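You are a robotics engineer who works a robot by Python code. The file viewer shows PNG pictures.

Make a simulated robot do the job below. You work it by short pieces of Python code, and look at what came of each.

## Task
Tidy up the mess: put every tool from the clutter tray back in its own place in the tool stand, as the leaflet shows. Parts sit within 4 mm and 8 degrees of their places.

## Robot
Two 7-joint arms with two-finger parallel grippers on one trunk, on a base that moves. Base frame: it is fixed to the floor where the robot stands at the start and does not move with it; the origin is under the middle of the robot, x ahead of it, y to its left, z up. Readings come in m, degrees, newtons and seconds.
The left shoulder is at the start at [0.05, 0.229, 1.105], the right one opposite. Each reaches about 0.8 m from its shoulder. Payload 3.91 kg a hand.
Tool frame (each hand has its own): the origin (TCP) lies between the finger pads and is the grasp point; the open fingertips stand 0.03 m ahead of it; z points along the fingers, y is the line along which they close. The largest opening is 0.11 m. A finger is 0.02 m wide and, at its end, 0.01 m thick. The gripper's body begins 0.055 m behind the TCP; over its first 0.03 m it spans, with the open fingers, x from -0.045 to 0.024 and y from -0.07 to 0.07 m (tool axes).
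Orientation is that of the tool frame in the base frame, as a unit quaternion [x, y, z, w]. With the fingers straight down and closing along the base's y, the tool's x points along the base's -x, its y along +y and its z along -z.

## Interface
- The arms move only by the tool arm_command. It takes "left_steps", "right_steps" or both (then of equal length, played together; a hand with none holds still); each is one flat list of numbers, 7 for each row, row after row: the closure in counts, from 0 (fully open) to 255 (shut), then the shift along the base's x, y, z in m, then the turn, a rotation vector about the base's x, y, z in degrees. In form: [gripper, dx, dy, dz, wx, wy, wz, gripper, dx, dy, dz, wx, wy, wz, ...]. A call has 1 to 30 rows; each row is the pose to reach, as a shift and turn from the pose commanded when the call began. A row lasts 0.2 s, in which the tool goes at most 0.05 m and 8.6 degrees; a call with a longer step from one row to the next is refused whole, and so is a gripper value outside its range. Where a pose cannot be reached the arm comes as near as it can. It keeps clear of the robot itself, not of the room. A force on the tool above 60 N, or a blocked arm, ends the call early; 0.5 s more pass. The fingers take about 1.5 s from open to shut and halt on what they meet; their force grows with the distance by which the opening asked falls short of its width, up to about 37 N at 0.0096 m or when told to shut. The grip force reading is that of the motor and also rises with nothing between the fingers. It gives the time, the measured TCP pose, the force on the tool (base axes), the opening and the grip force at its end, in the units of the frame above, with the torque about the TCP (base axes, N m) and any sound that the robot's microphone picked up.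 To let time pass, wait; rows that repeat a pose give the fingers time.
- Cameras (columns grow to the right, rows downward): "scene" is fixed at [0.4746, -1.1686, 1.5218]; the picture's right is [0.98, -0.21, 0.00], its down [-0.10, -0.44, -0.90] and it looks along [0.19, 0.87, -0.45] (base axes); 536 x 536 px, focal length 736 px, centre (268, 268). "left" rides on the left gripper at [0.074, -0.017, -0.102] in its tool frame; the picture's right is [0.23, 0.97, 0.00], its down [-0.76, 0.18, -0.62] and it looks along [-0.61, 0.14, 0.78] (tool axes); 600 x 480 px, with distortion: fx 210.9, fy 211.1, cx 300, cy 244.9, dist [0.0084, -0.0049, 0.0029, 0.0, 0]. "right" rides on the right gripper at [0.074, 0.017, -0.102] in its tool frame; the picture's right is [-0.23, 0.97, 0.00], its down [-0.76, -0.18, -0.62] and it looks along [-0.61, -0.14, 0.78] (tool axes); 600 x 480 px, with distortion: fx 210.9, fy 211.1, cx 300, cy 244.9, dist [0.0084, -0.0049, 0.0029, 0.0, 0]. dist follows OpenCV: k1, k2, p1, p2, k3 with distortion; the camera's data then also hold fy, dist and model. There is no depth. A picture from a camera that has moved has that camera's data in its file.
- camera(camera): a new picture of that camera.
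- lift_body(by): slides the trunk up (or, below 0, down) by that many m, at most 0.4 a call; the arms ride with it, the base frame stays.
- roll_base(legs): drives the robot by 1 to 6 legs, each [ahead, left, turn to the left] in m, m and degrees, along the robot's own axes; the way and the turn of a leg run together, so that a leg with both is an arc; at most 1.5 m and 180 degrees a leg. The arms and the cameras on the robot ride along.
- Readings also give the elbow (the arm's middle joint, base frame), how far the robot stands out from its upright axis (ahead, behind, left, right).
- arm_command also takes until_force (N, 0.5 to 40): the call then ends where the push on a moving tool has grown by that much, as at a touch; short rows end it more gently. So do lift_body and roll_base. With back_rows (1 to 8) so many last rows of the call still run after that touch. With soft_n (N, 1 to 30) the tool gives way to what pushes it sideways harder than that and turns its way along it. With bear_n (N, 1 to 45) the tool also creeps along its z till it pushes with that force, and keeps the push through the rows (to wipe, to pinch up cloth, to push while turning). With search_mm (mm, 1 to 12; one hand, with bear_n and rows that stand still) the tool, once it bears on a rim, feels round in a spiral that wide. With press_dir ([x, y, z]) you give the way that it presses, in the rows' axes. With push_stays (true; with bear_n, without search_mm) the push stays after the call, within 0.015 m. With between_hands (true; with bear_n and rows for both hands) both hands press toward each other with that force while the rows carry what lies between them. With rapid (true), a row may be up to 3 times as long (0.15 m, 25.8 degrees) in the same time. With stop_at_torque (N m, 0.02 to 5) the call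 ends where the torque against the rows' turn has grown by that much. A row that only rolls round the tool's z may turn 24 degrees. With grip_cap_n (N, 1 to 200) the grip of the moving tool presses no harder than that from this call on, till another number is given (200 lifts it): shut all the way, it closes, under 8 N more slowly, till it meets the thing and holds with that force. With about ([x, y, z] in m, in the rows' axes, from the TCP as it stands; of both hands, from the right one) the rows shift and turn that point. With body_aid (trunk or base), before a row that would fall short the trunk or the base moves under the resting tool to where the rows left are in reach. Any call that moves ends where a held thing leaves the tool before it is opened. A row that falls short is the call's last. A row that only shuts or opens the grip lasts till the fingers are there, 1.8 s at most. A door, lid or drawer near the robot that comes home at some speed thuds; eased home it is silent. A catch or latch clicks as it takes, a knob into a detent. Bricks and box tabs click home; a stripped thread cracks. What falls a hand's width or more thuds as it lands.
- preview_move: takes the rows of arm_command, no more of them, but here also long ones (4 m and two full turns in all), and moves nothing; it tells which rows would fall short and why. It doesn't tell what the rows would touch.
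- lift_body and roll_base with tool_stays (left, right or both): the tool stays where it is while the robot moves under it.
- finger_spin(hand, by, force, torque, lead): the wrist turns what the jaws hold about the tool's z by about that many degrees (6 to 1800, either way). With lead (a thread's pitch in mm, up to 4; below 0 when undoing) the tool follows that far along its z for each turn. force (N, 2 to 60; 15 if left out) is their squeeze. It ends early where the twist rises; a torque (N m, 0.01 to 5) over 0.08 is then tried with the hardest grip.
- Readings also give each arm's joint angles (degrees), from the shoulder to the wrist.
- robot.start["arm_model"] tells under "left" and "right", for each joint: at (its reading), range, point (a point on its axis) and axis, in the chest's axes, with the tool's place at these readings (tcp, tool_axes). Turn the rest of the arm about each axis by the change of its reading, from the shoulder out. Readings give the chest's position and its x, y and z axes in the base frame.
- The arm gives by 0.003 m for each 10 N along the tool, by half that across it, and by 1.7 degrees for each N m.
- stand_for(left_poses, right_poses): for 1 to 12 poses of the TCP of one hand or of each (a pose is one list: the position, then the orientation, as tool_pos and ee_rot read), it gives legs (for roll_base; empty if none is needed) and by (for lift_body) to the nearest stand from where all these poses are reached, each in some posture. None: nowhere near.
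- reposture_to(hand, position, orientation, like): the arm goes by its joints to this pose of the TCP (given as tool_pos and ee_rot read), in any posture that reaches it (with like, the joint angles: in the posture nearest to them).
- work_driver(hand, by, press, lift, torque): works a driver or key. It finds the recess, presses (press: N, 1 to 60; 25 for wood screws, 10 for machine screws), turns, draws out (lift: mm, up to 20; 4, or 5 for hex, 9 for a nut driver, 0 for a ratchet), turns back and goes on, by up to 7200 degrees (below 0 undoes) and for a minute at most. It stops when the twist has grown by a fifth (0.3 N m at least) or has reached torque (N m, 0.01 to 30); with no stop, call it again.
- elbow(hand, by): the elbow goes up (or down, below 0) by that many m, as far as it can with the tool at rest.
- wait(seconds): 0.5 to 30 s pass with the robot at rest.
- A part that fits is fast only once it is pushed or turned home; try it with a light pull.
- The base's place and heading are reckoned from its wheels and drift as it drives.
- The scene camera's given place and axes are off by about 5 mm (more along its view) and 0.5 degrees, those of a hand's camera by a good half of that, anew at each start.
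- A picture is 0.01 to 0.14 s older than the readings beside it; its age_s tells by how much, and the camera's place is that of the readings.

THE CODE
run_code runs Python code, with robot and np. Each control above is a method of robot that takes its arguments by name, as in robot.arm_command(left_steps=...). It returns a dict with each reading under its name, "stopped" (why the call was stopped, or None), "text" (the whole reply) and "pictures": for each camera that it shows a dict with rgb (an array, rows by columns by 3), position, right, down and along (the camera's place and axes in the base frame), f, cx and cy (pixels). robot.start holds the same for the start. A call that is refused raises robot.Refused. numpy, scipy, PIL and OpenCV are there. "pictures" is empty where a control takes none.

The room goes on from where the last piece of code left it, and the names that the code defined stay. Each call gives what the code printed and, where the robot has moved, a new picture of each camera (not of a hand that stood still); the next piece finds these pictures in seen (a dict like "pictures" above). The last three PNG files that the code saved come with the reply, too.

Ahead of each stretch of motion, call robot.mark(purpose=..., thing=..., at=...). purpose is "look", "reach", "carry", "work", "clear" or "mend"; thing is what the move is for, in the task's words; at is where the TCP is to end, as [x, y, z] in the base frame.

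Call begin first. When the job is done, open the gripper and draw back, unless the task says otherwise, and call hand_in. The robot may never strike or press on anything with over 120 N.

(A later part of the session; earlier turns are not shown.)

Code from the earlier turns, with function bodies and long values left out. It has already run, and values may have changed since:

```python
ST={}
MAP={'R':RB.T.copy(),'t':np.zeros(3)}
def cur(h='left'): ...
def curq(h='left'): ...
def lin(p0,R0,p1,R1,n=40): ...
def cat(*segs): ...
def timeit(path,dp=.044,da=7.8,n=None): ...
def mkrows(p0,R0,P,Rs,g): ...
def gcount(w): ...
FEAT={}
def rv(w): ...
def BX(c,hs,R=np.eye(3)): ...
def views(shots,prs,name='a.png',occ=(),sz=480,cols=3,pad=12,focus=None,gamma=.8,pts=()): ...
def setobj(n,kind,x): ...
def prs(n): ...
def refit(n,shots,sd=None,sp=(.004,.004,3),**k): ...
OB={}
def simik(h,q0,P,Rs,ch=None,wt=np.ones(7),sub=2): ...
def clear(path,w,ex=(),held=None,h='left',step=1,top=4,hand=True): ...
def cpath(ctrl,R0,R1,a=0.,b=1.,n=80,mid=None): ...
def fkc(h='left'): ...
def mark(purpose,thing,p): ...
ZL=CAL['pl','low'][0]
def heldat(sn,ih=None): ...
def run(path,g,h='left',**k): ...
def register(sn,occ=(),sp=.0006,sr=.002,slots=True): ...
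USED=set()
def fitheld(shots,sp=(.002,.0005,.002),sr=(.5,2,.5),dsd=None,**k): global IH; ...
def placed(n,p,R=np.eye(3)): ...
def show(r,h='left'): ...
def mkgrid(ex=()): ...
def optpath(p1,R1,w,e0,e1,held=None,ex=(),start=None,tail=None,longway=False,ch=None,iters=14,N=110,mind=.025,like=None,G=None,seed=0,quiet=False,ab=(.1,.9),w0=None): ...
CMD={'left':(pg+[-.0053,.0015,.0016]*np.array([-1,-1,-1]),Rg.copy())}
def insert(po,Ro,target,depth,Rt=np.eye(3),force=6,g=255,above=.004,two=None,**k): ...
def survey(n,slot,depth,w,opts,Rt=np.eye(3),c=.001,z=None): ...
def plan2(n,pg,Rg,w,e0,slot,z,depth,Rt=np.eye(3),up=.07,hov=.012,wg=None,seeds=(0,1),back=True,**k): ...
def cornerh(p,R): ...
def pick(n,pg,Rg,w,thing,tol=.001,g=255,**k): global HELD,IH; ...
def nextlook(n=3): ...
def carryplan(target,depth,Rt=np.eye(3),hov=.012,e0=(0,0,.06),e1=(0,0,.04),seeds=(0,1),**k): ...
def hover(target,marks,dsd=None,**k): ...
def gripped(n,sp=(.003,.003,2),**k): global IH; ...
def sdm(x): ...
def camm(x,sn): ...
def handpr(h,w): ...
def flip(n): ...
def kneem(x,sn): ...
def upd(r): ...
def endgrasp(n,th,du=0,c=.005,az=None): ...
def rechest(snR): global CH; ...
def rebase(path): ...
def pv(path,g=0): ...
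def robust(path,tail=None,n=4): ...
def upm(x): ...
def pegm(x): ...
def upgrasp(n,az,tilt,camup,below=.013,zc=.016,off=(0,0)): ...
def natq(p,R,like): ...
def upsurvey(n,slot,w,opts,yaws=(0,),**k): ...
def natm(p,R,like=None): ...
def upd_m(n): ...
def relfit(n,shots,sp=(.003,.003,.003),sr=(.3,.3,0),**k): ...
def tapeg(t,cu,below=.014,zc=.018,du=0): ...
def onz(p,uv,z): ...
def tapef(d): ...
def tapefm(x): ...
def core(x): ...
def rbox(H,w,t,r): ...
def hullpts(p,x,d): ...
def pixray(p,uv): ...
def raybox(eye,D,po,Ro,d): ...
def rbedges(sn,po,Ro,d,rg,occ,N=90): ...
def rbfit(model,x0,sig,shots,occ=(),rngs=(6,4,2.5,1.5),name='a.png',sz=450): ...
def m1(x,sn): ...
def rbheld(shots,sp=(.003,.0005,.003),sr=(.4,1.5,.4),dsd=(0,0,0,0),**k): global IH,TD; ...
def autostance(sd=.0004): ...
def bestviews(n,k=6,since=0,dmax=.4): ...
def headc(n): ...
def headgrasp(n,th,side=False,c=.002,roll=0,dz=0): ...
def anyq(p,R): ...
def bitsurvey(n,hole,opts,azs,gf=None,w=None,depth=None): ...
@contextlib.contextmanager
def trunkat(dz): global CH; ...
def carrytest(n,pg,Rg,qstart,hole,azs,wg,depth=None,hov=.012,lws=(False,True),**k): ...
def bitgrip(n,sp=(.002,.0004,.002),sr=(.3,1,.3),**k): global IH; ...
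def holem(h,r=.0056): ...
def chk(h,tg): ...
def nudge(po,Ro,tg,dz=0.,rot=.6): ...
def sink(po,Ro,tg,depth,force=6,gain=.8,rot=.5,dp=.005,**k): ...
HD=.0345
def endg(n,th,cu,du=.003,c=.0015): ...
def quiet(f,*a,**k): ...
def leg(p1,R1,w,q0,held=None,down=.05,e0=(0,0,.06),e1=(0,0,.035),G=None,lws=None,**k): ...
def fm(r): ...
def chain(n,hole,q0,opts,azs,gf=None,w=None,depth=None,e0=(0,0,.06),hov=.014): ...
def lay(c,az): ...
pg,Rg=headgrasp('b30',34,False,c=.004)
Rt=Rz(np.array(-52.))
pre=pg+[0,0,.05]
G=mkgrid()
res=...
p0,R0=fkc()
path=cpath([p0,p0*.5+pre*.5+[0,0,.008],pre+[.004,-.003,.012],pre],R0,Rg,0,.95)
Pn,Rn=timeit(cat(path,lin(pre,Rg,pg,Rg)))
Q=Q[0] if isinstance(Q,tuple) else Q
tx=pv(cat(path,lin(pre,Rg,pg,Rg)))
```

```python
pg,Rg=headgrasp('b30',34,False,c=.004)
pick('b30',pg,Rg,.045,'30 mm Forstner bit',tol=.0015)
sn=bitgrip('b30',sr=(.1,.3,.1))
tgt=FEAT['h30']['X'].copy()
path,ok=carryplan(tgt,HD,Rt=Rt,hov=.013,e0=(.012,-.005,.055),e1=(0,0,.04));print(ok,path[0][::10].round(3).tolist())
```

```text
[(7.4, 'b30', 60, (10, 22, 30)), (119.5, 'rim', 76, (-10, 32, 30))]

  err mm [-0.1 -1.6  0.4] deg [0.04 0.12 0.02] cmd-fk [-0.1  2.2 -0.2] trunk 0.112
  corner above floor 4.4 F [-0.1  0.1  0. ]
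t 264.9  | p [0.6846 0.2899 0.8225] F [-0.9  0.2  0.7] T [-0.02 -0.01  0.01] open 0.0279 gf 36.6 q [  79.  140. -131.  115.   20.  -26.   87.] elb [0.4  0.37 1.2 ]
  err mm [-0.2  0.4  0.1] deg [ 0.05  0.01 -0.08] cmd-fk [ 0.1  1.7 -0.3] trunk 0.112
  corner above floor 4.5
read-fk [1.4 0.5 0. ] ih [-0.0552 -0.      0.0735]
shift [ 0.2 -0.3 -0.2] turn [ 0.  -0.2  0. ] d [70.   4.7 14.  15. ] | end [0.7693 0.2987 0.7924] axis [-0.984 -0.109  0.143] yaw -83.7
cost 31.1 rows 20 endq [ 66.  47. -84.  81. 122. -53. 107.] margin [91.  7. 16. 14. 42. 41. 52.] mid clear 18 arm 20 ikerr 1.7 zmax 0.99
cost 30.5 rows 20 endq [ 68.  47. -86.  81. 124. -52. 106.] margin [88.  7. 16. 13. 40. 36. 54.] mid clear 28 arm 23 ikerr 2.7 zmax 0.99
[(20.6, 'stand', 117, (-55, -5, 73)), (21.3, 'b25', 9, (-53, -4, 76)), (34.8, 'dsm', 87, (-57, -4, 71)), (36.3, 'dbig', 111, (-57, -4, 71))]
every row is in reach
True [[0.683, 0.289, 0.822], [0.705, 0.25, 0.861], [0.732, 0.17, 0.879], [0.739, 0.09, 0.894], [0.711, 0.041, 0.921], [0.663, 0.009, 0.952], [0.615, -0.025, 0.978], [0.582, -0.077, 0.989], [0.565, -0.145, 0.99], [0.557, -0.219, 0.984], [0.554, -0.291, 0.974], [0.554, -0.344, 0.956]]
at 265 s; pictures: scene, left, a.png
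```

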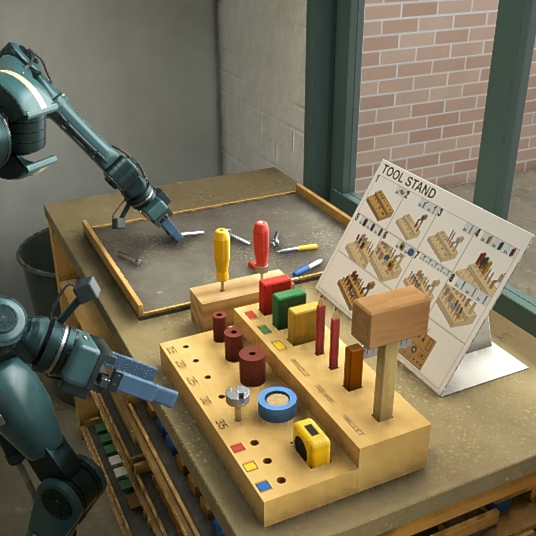

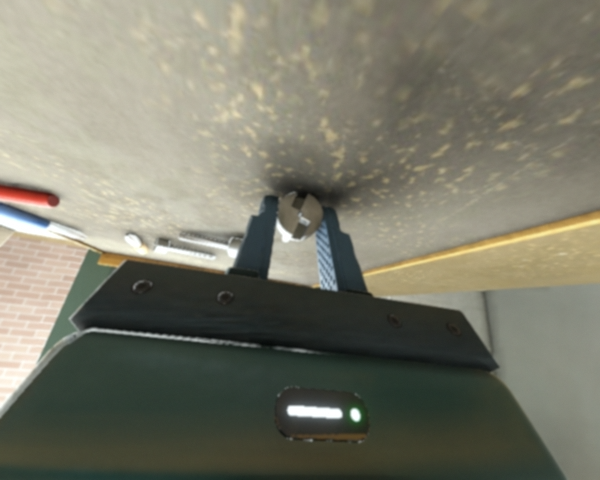

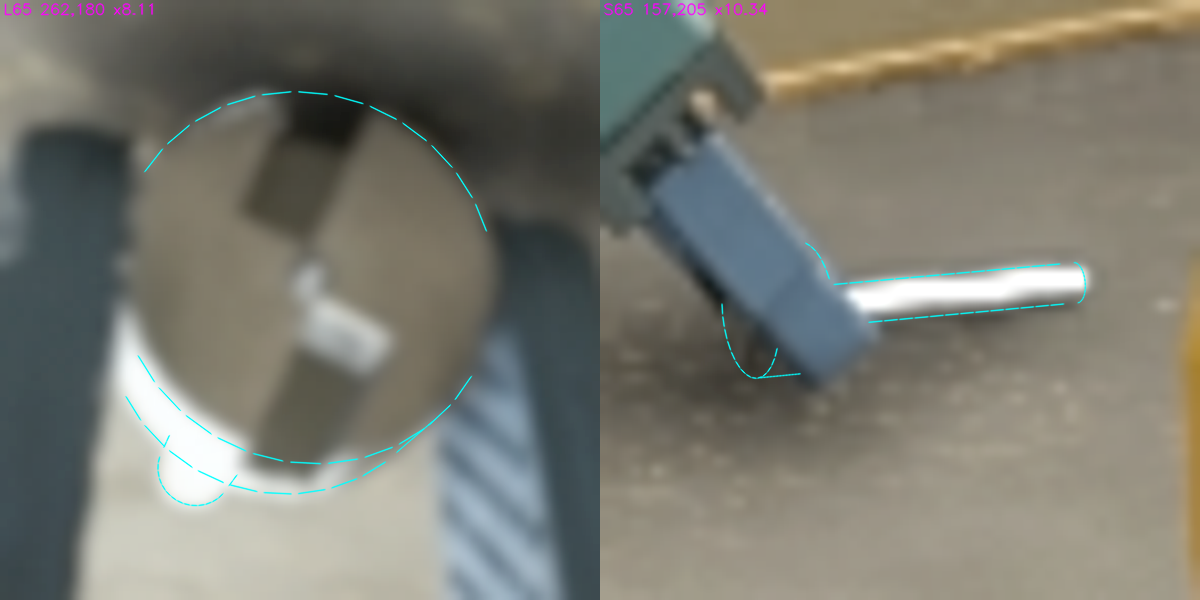

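```python
def bithover(h,first=True,dsd=None):
    tg=FEAT[h]['X'];sh_=nextlook();register(sh_[1],heldat(sh_[0]))
    if first: register(sh_[0],heldat(sh_[0]),sp=.0007,sr=.002)
    po,Ro=fitheld(sh_,sp=(.002,.001,.002) if first else (.0012,.0008,.0012),sr=(1,2,1) if first else (.5,.7,.5),dsd=dsd,rngs=(4,3,2,1.5) if first else (2.5,2,1.5));print('off',((po-tg)*1e3).round(1))
    views(sh_,heldat(sh_[0])+holem(h),sz=560)
    views(sh_[1:],heldat(sh_[0])+holem(h),sz=450,focus=[BX(tg+[0,0,.007],[.008,.008,.013])],pad=4,name='b.png');return po,Ro,sh_
mark('carry','30 mm Forstner bit',path[0][-1]-[0,0,.013+HD])
r=run(path,255,dp=.04);assert not r['stopped']
po,Ro,sh_=bithover('h30')
```

```text
t 269.8  | p [ 0.5545 -0.3614  0.9279] F [-0.2 -0.9 -0.9] T [-0.02 -0.01 -0.01] open 0.0278 gf 36.6 q [ 71.  49. -83.  86. 122. -56. 113.] elb [0.66 0.02 1.1 ]
  err mm [-0.4  0.8  0.2] deg [-0.02 -0.    0.04] cmd-fk [ 0.4 -0.8 -0.2] trunk 0.112
  R66 9 marks, rms 0.09 corr [ 0.2  0.3  0.1 -0.1 -0.6  0.8]
  L66 4 marks, rms 0.12 corr [ 0.2 -0.2  0.1 -0.3 -0.2  1. ]
shift [-0.6 -0.1  0.8] turn [-0. -0. -0.] d [70.   4.7 14.  15. ] | end [ 0.5409 -0.3732  0.8362] axis [-0. -0.  1.] yaw -51.9
off [-0.3  0.4 12.4]
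at 270 s; pictures: scene, left, a.png, b.png
```

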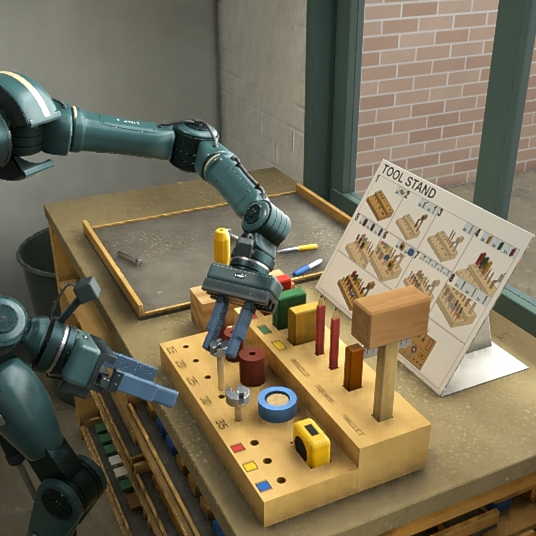

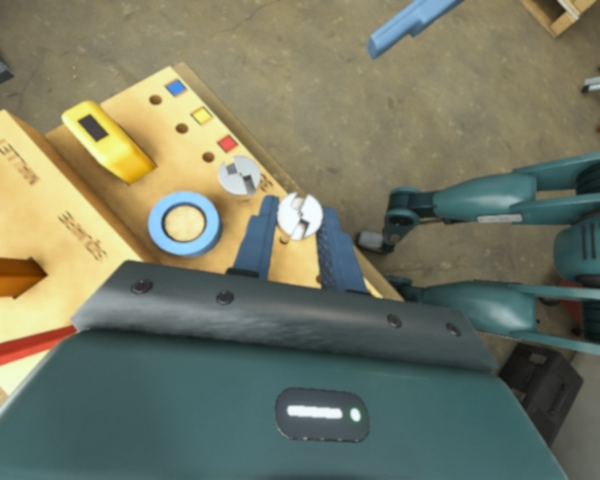

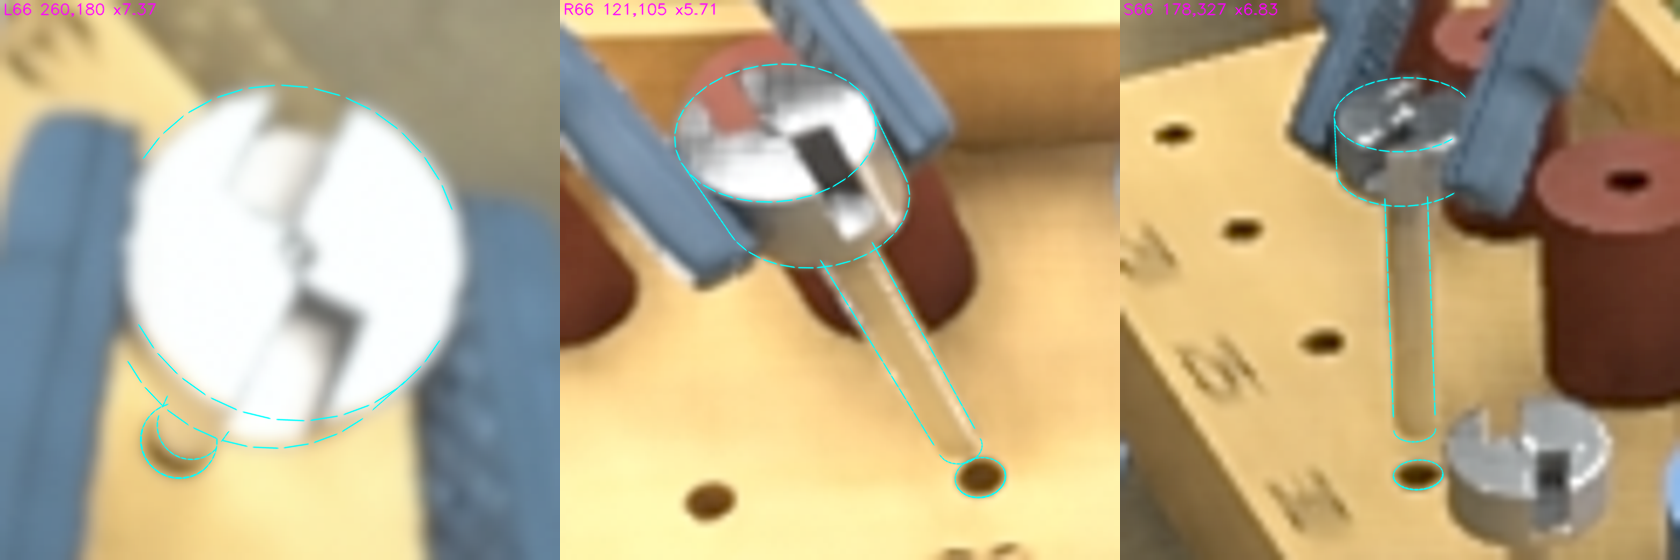

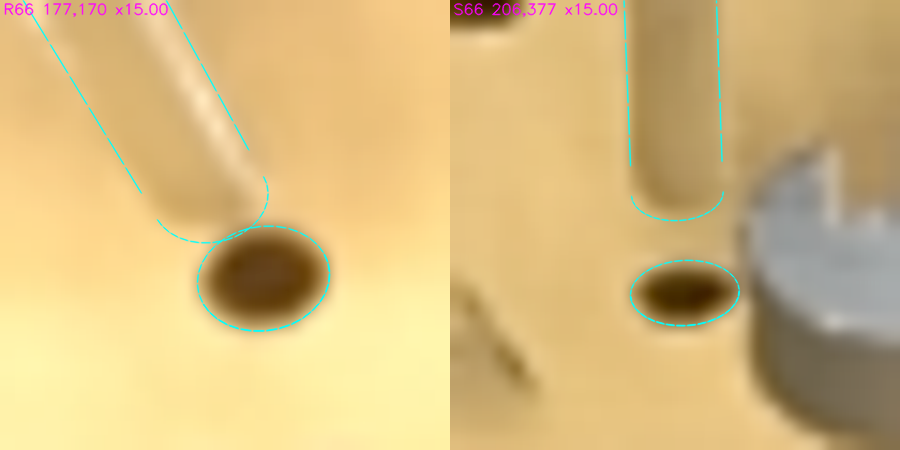

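```python
def sink(po,Ro,tg,depth,force=6,gain=.8,rot=.5,dp=.005,**k):
    p0,R0=fkc();w=np.cross(Ro[:,2],[0,0,1.])*rot;Q=rv(w);h=po[2]-tg[2];d=np.array([(tg[0]-po[0])*gain,(tg[1]-po[1])*gain,-min(dp*.8,max(0,h-.001))])
    p1=po+d+Q@(p0-po);R1=Q@R0;p2=p1.copy();p2[2]=p0[2]-h-depth
    n=int(np.ceil((p1[2]-p2[2])/dp));Pn=np.vstack([p1]+[p1+(p2-p1)*(i+1)/n for i in range(n)]);Rn=np.array([R1]*len(Pn))
    r=upd(robot.arm_command(left_steps=mkrows(p0,R0,Pn,Rn,np.full(len(Pn),255.)),until_force=force,**k));show(r)
    p,R=fkc();CMD['left']=None if (r['stopped'] or CMD.get('left') is None) else (CMD['left'][0]+p2-p0,Q@CMD['left'][1])
    e=p+R@R0.T@(po-p0)-tg;print('  end rel. to rim',(e*1e3).round(1),'F',(MAP['R']@ST['left_force']).round(1));return e
e=sink(po,Ro,tgt,HD+.0012,force=7)
po,Ro,sh_=chk('h30',tgt)
```

```text
t 272.1  | p [ 0.5554 -0.3633  0.883 ] F [-1.2  1.7  3.1] T [ 0.15  0.16 -0.02] open 0.0278 gf 37.1 q [ 66.  46. -83.  80. 123. -53. 107.] elb [0.65 0.02 1.08]
  end rel. to rim [  0.3  -1.  -33.4] F [-1.2  1.7  3.1]
  R67 8 marks, rms 0.07 corr [ 0.  -0.  -0.3 -0.4  0.3 -0.4]
shift [-0.3  0.2  0.4] turn [-0.1  0.4 -0.1] d [70.   4.7 14.  15. ] | end [ 0.5406 -0.3745  0.7899] axis [ 0.013 -0.001  1.   ] yaw -52.0
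[ -0.6  -0.9 -34. ]
at 272 s; pictures: scene, left, a.png
```

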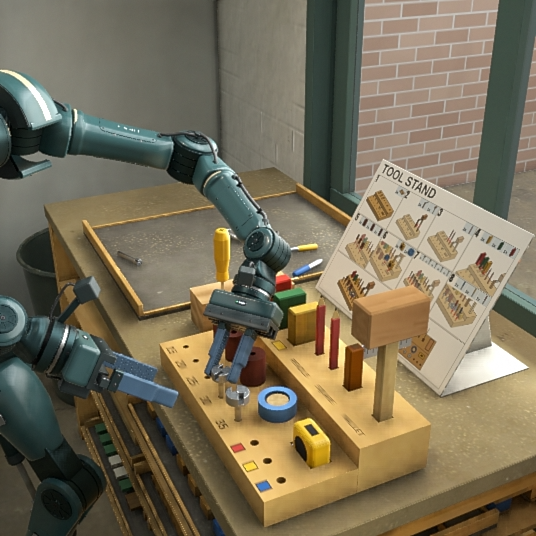

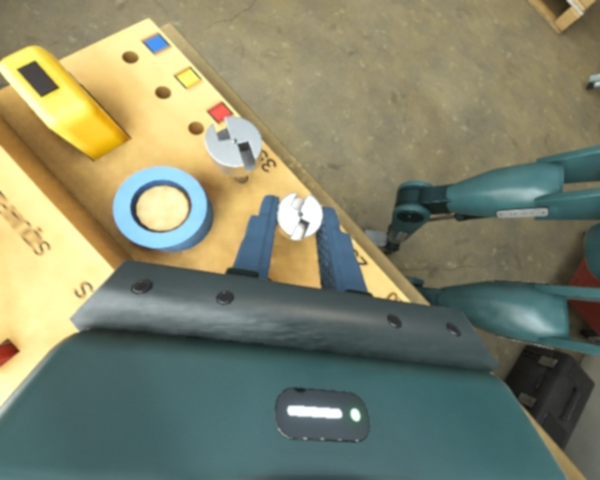

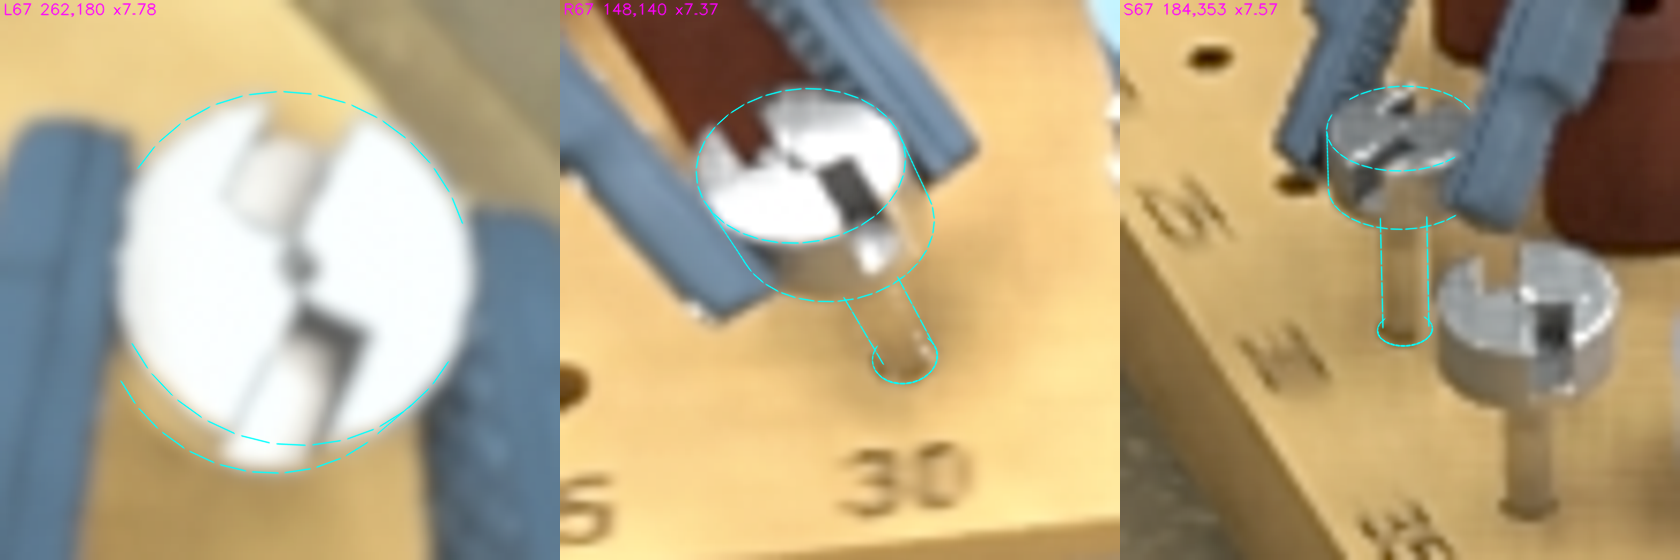

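```python
placed('b30',[*tgt[:2],ZL-HD]);OB['b30']['d'][2]=.017;USED.add('h30');HELD=None
o25=chain('b25','h25',curq(),[(34,False),(42,False)],(-130,-145),e0=(.008,.006,.065))
```

```text
b25 34 False pick c32 r21 m19(j2) [ 117  126 -128   62  120  -61  -84] [(85.4, 'rim')]
     az -130 c34 r26 m18(j5) [  82   60 -111  100  135  -29  107] [(13.2, 'dsm')]
     az -145 c31 r23 m19(j3) [  75   56 -100   89  137  -48   95] [(11.9, 'dmid')]
b25 42 False pick c32 r21 m15(j2) [ 125  129 -126   57  120  -66  -91] [(59.8, 'rim')]
     az -130 c31 r23 m16(j2) [ 62  60 -82 102 103 -44 133] [(18.9, 'dmid')]
     az -145 c30 r21 m16(j4) [ 66  55 -84  93 115 -55 112] [(13.7, 'dbig')]
at 272 s; pictures: none, as the robot has not moved
```

```python
def goto(n,pg,Rg,w,wrel,e0,thing,up=.05,like=None,seeds=(0,1),minc=3.,go=True,longway=False,ramp=(.3,.75),**k):
    pre=pg+[0,0,up];G=mkgrid()
    res=[optpath(pre,Rg,max(w,wrel),np.array(e0,float),np.array([0,0,.035]),tail=lin(pre,Rg,pg,Rg,4),G=G,seed=s_,like=like,longway=longway,**k) for s_ in seeds]
    path,c,Q=min(res,key=lambda x:x[1]);c0=clear((path[0][:30],path[1][:30]),wrel,step=1,top=3);c1=clear((path[0][30:],path[1][30:]),max(w,wrel),step=2,top=2)
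    tx=pv(cat(path,lin(pre,Rg,pg,Rg)));print(c0,c1,tx);print(path[0][::12].round(3).tolist())
    if not(go and tx.startswith('every') and c0[0][0]>minc and c1[0][0]>20): print('NOT RUN');return path,None
    mark('clear',thing,pre);r=run(path,(gcount(wrel),gcount(w),*ramp),gstart=gcount(wrel))
    sh_=nextlook();print('read-fk',((cur()[0]-fkc()[0])*1e3).round(1));return path,sh_
def relook(n,sh_,use=(0,2),**k):
    x0=OB[n]['x'].copy();refit(n,[sh_[i] for i in use],**{'sp':(.002,.002,1.5),**k});print(((OB[n]['x']-x0)[:3]*[1e3,1e3,1]).round(1));views([sh_[0],sh_[2]],prs(n),sz=600,cols=2)
pg,Rg=headgrasp('b25',38,False,c=.003);Rt=Rz(np.array(-50.))
path,sh_=goto('b25',pg,Rg,.04,.04,[.008,.006,.065],'30 mm Forstner bit')
if sh_: relook('b25',sh_,use=(0,))
```

```text
cost 29.5 rows 21 endq [ 121.  128. -127.   60.  119.  -64.  -87.] margin [49. 16. 20. 33. 40. 30. 61.] mid clear 39 arm 21 ikerr 1.5 zmax 1.05
cost 29.4 rows 21 endq [ 120.  127. -128.   60.  121.  -63.  -88.] margin [50. 17. 19. 37. 40. 29. 61.] mid clear 40 arm 21 ikerr 1.5 zmax 1.05
[(4.3, 'b30', 1, (3, 20, 23)), (9.7, 'dbig', 0, (-10, -20, -11)), (14.2, 'dmid', 0, (-45, 24, -60))] [(29.8, 'sd', 20, (-10, 30, 30)), (34.8, 'b25', 88, (10, 20, 30))] every row is in reach
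[[0.555, -0.364, 0.881], [0.573, -0.337, 0.94], [0.602, -0.282, 0.975], [0.633, -0.218, 1.008], [0.663, -0.15, 1.04], [0.694, -0.075, 1.049], [0.728, 0.009, 1.021], [0.76, 0.096, 0.975], [0.786, 0.179, 0.935], [0.803, 0.243, 0.903]]
t 277.6  | p [0.8124 0.2662 0.8717] F [-0.1 -0.2  0.5] T [ 0.01 -0.   -0.01] open 0.04 gf 0.0 q [ 111.  127. -118.   65.  122.  -66.  -83.] elb [0.48 0.34 1.1 ]
  err mm [3.8 0.  1. ] deg [ 0.08  0.34 -0.32] cmd-fk [-3.8 -0.  -1. ] trunk 0.11
read-fk [-0.2  0.1  0.4]
fit [  0.8423   0.1831 112.7585   0.07     0.0047   0.014    0.0125] sd [0.0002 0.0002 0.207  0.     0.     0.     0.    ] {'L68': (60, 0.45)}
[-1.5 -2.3 -0.7]
at 278 s; pictures: scene, left, a.png
```

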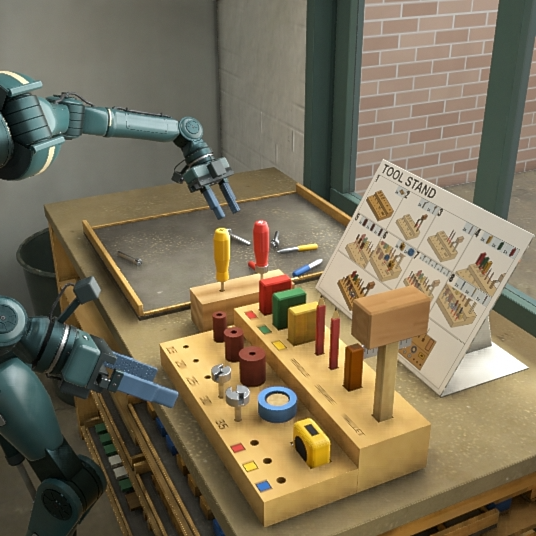

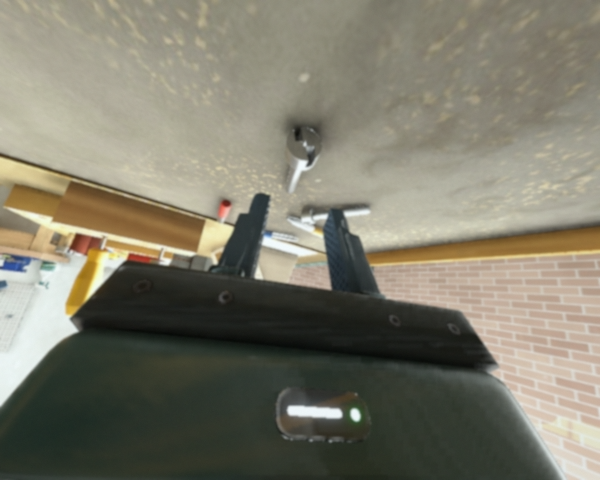

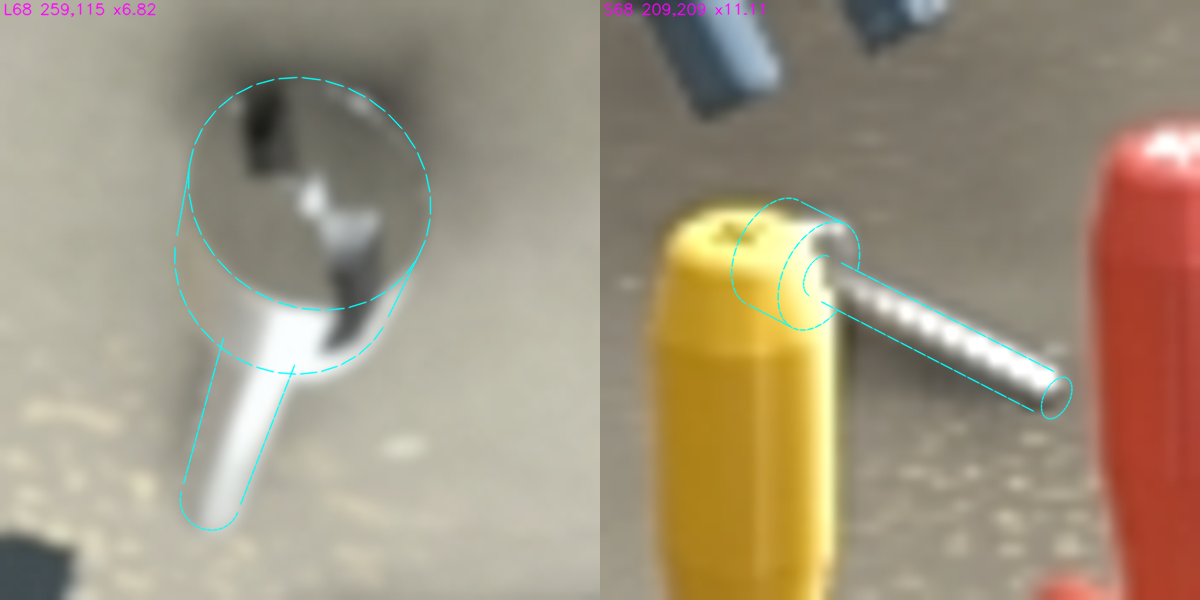

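```python
pg,Rg=headgrasp('b25',38,False,c=.0035)
pick('b25',pg,Rg,.04,'25 mm Forstner bit',tol=.0015)
sn=bitgrip('b25',sr=(.1,.3,.1))
tgt=FEAT['h25']['X'].copy()
path,ok=carryplan(tgt,HD,Rt=Rt,hov=.012,e0=(0,0,.06),e1=(0,0,.04));print(ok,path[0][::10].round(3).tolist())
```

```text
[(7.3, 'b25', 64, (10, -20, 30)), (73.6, 'rim', 76, (101, -10, -115)), (84.9, 'b20', 76, (-10, 30, 30))]

  err mm [1.4 1.5 1.6] deg [ 0.05  0.38 -0.13] cmd-fk [-3.3 -1.6 -2.1] trunk 0.11
  corner above floor 5.1 F [-0.3 -0.2 -0.4]
t 279.4  | p [0.8063 0.2652 0.8216] F [0.5 0.4 0.3] T [-0.04  0.01  0.  ] open 0.0232 gf 37.4 q [ 119.  127. -127.   61.  122.  -63.  -88.] elb [0.48 0.34 1.08]
  err mm [-1.5 -1.1  0.4] deg [-0.03  0.04 -0.01] cmd-fk [-1.8 -0.5 -2.5] trunk 0.11
  corner above floor 3.8
read-fk [-0.2  1.4  0.4] ih [-0.052  0.     0.077]
shift [ 1.1  0.2 -2.1] turn [ 0.  -0.2  0. ] d [70.   4.7 14.  12.5] | end [0.8396 0.1843 0.7934] axis [-0.382  0.918  0.107] yaw -157.4
cost 29.9 rows 21 endq [ 71.  58. -94.  94. 124. -46. 108.] margin [51. 20. 20. 42. 39. 29. 55.] mid clear 35 arm 20 ikerr 1.2 zmax 1.07
cost 29.8 rows 22 endq [ 72.  58. -95.  94. 125. -45. 108.] margin [51. 19. 20. 41. 38. 33. 57.] mid clear 28 arm 21 ikerr 1.1 zmax 1.07
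[(19.9, 'stand', 117, (-51, -5, 75)), (26.8, 'dmid', 105, (-53, -3, 72)), (39.0, 'b30', 117, (-38, -3, 66)), (40.1, 'sd', 60, (-26, 4, 56))]
every row is in reach
True [[0.806, 0.264, 0.821], [0.808, 0.244, 0.869], [0.81, 0.195, 0.902], [0.809, 0.13, 0.936], [0.802, 0.06, 0.981], [0.787, -0.008, 1.027], [0.759, -0.07, 1.058], [0.719, -0.126, 1.065], [0.672, -0.175, 1.052], [0.626, -0.22, 1.026], [0.588, -0.262, 0.995], [0.563, -0.293, 0.959]]
at 279 s; pictures: scene, left, a.png
```

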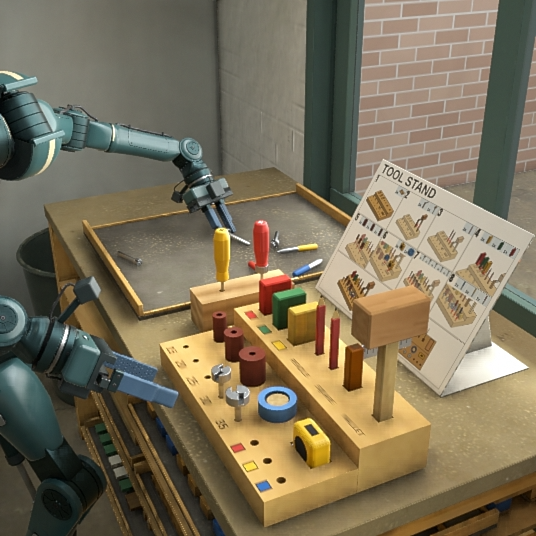

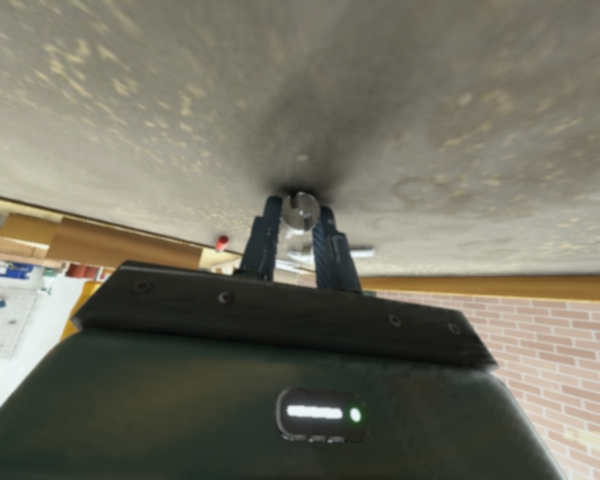

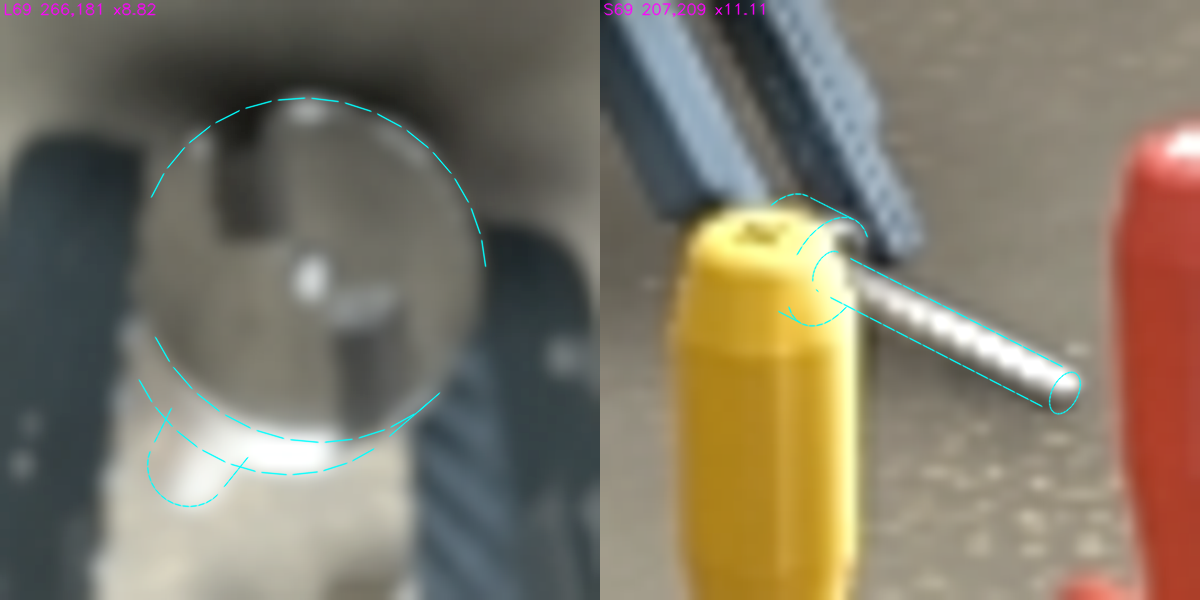

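```python
mark('carry','25 mm Forstner bit',path[0][-1]-[0,0,.012+HD])
r=run(path,255,dp=.042);assert not r['stopped']
po,Ro,sh_=bithover('h25')
```

```text
t 284.5  | p [ 0.5529 -0.3007  0.9278] F [-0.2  0.7  0.8] T [-0.   -0.01  0.02] open 0.0232 gf 36.8 q [ 80.  60. -97.  98. 127. -48. 112.] elb [0.66 0.08 1.14]
  err mm [-1.3  2.   2.7] deg [-0.04  0.56 -0.35] cmd-fk [ 1.3 -2.  -2.7] trunk 0.11
  R70 7 marks, rms 0.06 corr [-0.   0.4 -1.1 -0.3  0.9  0.8]
  L70 3 marks, rms 0.15 corr [ 0.2  0.3 -0.5  1.1 -0.1  1. ]
shift [-1.1 -0.6  1.2] turn [-0.2 -0.4 -0.2] d [70.   4.7 14.  12.5] | end [ 0.5394 -0.313   0.8366] axis [ 0.007 -0.009  1.   ] yaw -50.3
off [-1.5  2.5 12.7]
at 284 s; pictures: scene, left, a.png, b.png
```

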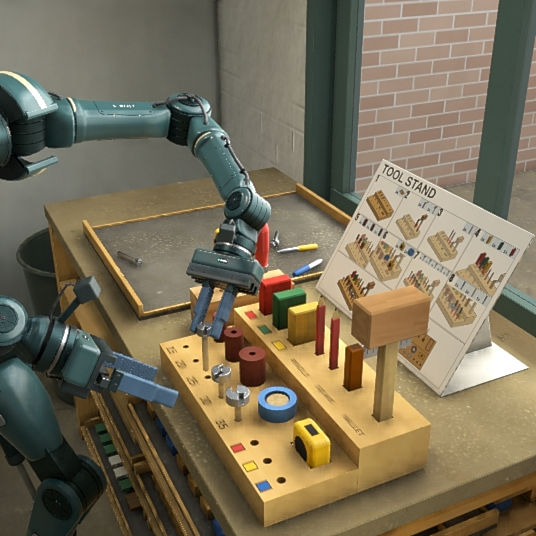

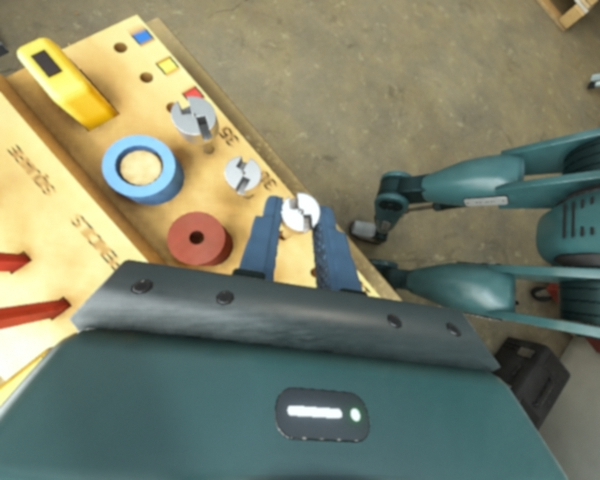

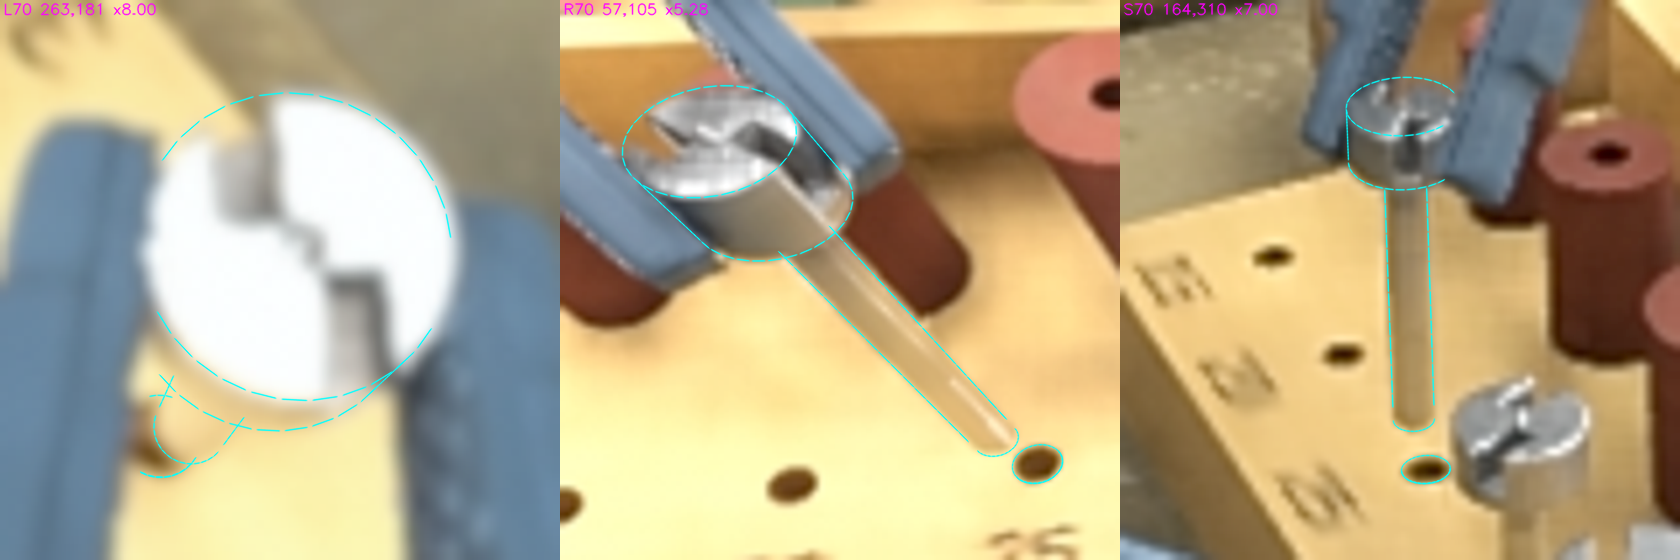

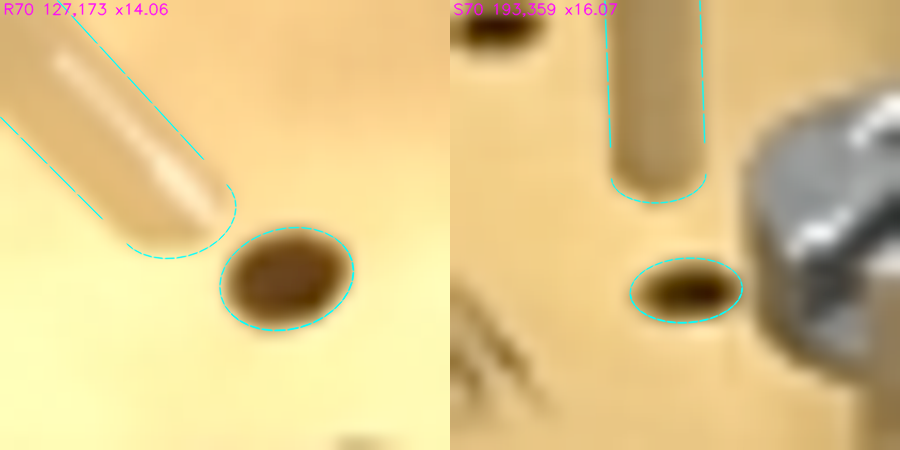

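```python
def torim(po,Ro,tg,above=.003,rot=.7):
    p0,R0=fkc();Q=rv(np.cross(Ro[:,2],[0,0,1.])*rot);d=tg+[0,0,above]-po;p1=po+d+Q@(p0-po);pm=p1.copy();pm[2]=(p0[2]+p1[2])/2
    return run(cat(lin(p0,R0,pm,Q@R0,10),lin(pm,Q@R0,p1,Q@R0,10)),255,blend=0,n=2,quiet=True)
torim(po,Ro,tgt)
po,Ro,sh_=bithover('h25',first=False)
```

```text
err mm [ 0.4 -0.3 -1.1] deg [ 0.42  0.29 -0.08] cmd-fk [ 0.8 -1.7 -1.6] trunk 0.11
  R71 7 marks, rms 0.09 corr [-0.1  0.3 -1.1 -0.1  1.   0.5]
shift [ 0.1 -0.8 -0.4] turn [-0.6 -0.5 -0.6] d [70.   4.7 14.  12.5] | end [ 0.541  -0.3147  0.8266] axis [ 0.01  -0.025  1.   ] yaw -50.4
off [0.1 0.8 2.7]
at 285 s; pictures: scene, left, a.png, b.png
```

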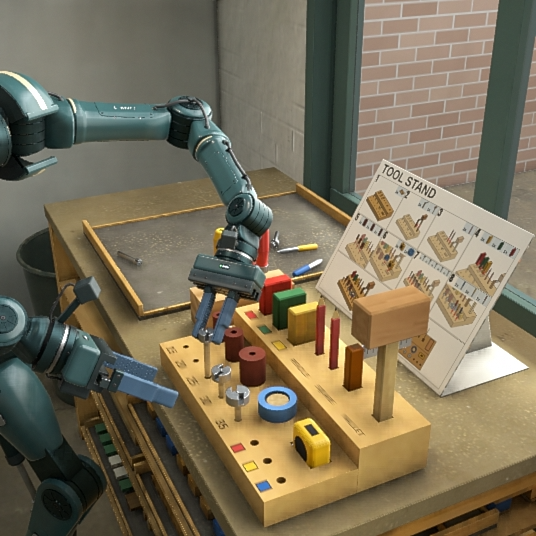

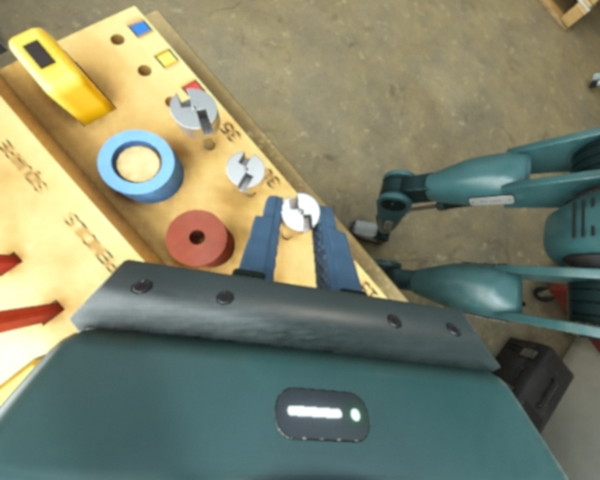

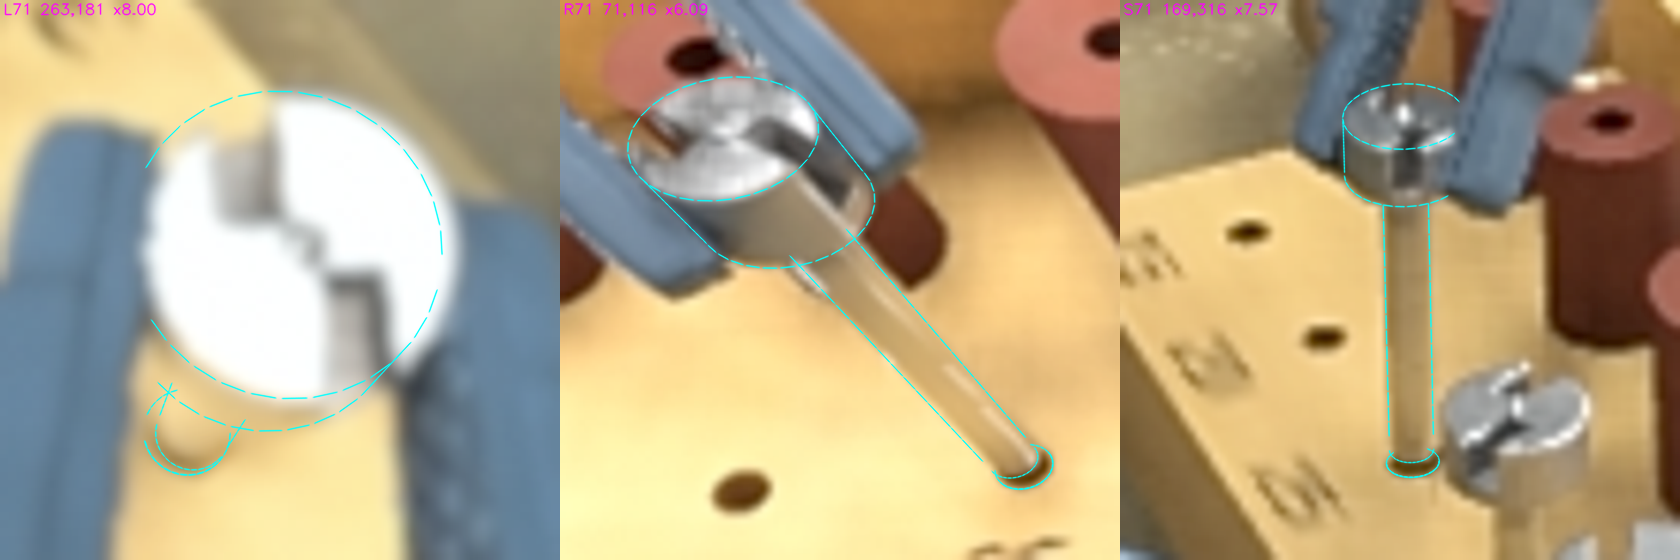

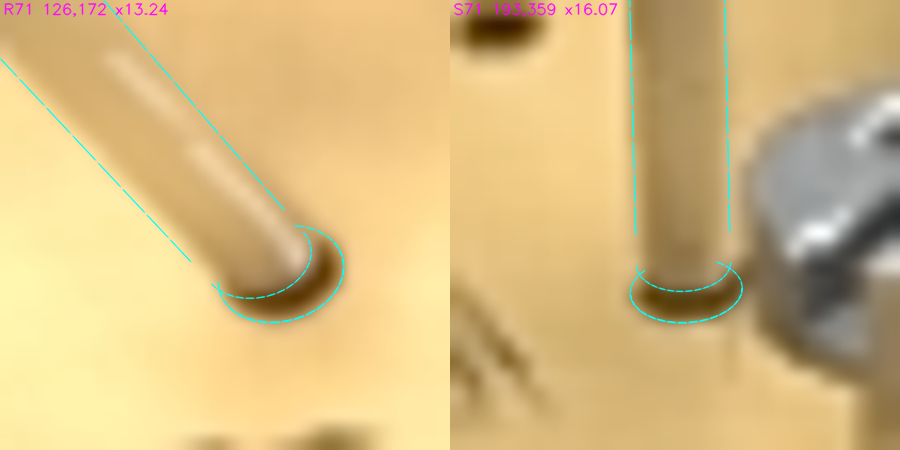

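```python
e=sink(po,Ro,tgt,HD+.0012,force=7,rot=.4)
po,Ro,sh_=chk('h25',tgt)
```

```text
t 287.9 STOP: stopped in row 9 (left hand): the force on the tool changed by as much as was asked; the c | p [ 0.5551 -0.302   0.8804] F [-2.1  1.9  1.5] T [0.04 0.13 0.  ] open 0.0232 gf 36.7 q [ 73.  58. -96.  93. 128. -46. 106.] elb [0.66 0.07 1.12]
  end rel. to rim [  1.1   0.2 -33.6] F [-2.1  1.9  1.5]
  R72 7 marks, rms 0.08 corr [-0.2  0.4 -1.   0.2  1.3  0.7]
shift [-0.4  1.1  0.4] turn [0.3 1.  0.4] d [70.   4.7 14.  12.5] | end [ 0.5407 -0.3157  0.7897] axis [ 0.02  -0.001  1.   ] yaw -50.7
[ -0.1  -0.3 -34.2]
at 288 s; pictures: scene, left, a.png
```

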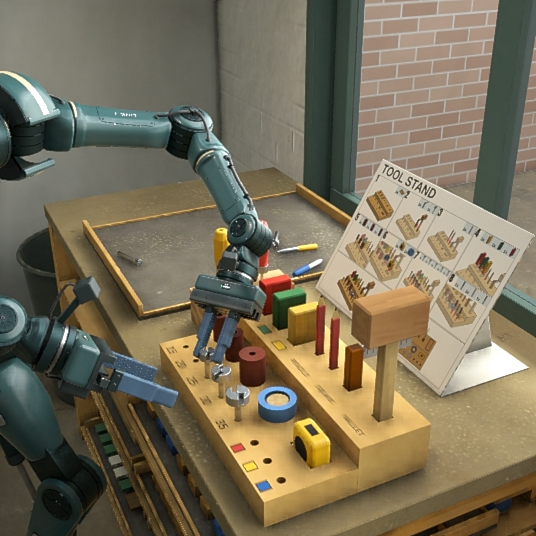

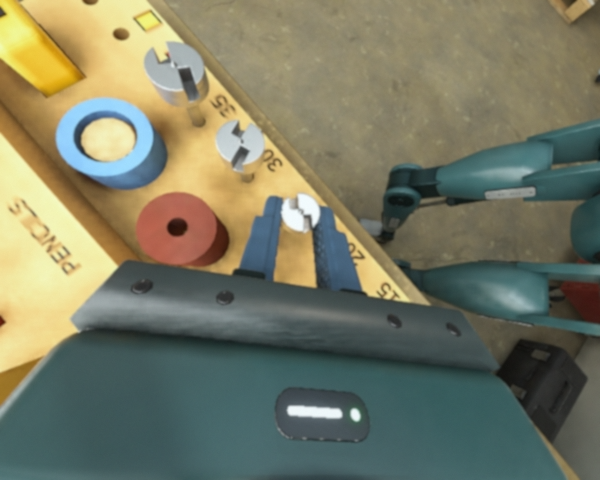

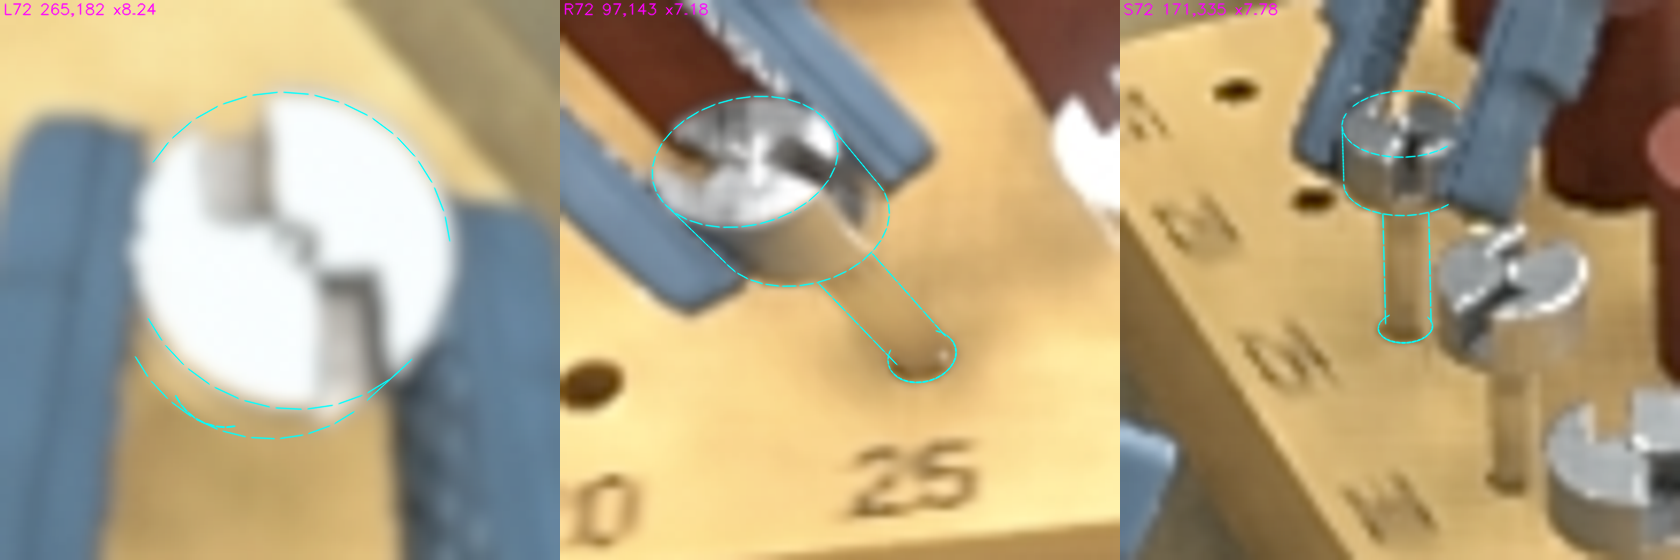

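```python
placed('b25',[*tgt[:2],ZL-HD]);OB['b25']['d'][2]=.017;USED.add('h25');HELD=None
setobj('b20','bit',[*OB['b20']['x'][:3],.07,.0047,.014,.01]);refit('b20',['L63','L68','L69','L19','L31','L53','S68'],sp=(.002,.002,2))
refit('pred',['L64','L65','L31','L48','L49','L63'],sd=[.003,.001,.003,.001,.003]);
views(['L63','L68','L53','S68'],prs('b20'),sz=450,cols=4);views(['L64','L65','L31','L49'],prs('pred'),sz=450,cols=4,name='b.png')
o20=chain('b20','h20',curq(),[(40,False),(40,True)],(-125,-150),e0=(.008,.006,.065))
```

```text
fit [   0.9314    0.2167 -125.6876    0.07      0.0047    0.014     0.01  ] sd [0.0001 0.0001 0.1019 0.     0.     0.     0.    ] {'L63': (38, 0.86), 'L68': (57, 0.64), 'L69': (28, 0.57), 'L19': (46, 0.89), 'L31': (44, 0.84), 'L53': (27, 0.32), 'S68': (44, 0.42)}
fit [ 0.8176 -0.0128 98.4731  0.0995  0.0023  0.0488  0.0053  0.0191] sd [0.0004 0.0019 0.2491 0.0019 0.0002 0.0004 0.0001 0.0021] {'L64': (55, 0.35), 'L65': (33, 0.46), 'L31': (45, 0.33), 'L48': (20, 0.32), 'L49': (27, 0.85), 'L63': (0, 0)}
b20 40 False pick c24 r19 m27(j6) [  76   84 -115   78   55  -67  124] [(12.0, 'pyellow')]
     az -125 c26 r17 m15(j4) [  82   71 -112  112  117  -27  125] [(5.2, 'sd')]
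     az -150 c24 r19 m20(j4) [  81   62 -108   97  134  -51   93] [(6.3, 'dmid')]
b20 40 True pick c35 r28 m12(j6) [  69   85 -108   78   54  -68  -56] [(12.0, 'pyellow')]
     az -125 c27 r18 m19(j4) [  75   72 -103  112  113  -30  -53] [(5.7, 'sd')]
     az -150 c25 r19 m19(j6) [  76   63 -100   97  131  -53  -85] [(6.3, 'dmid')]
at 288 s; pictures: a.png, b.png
```

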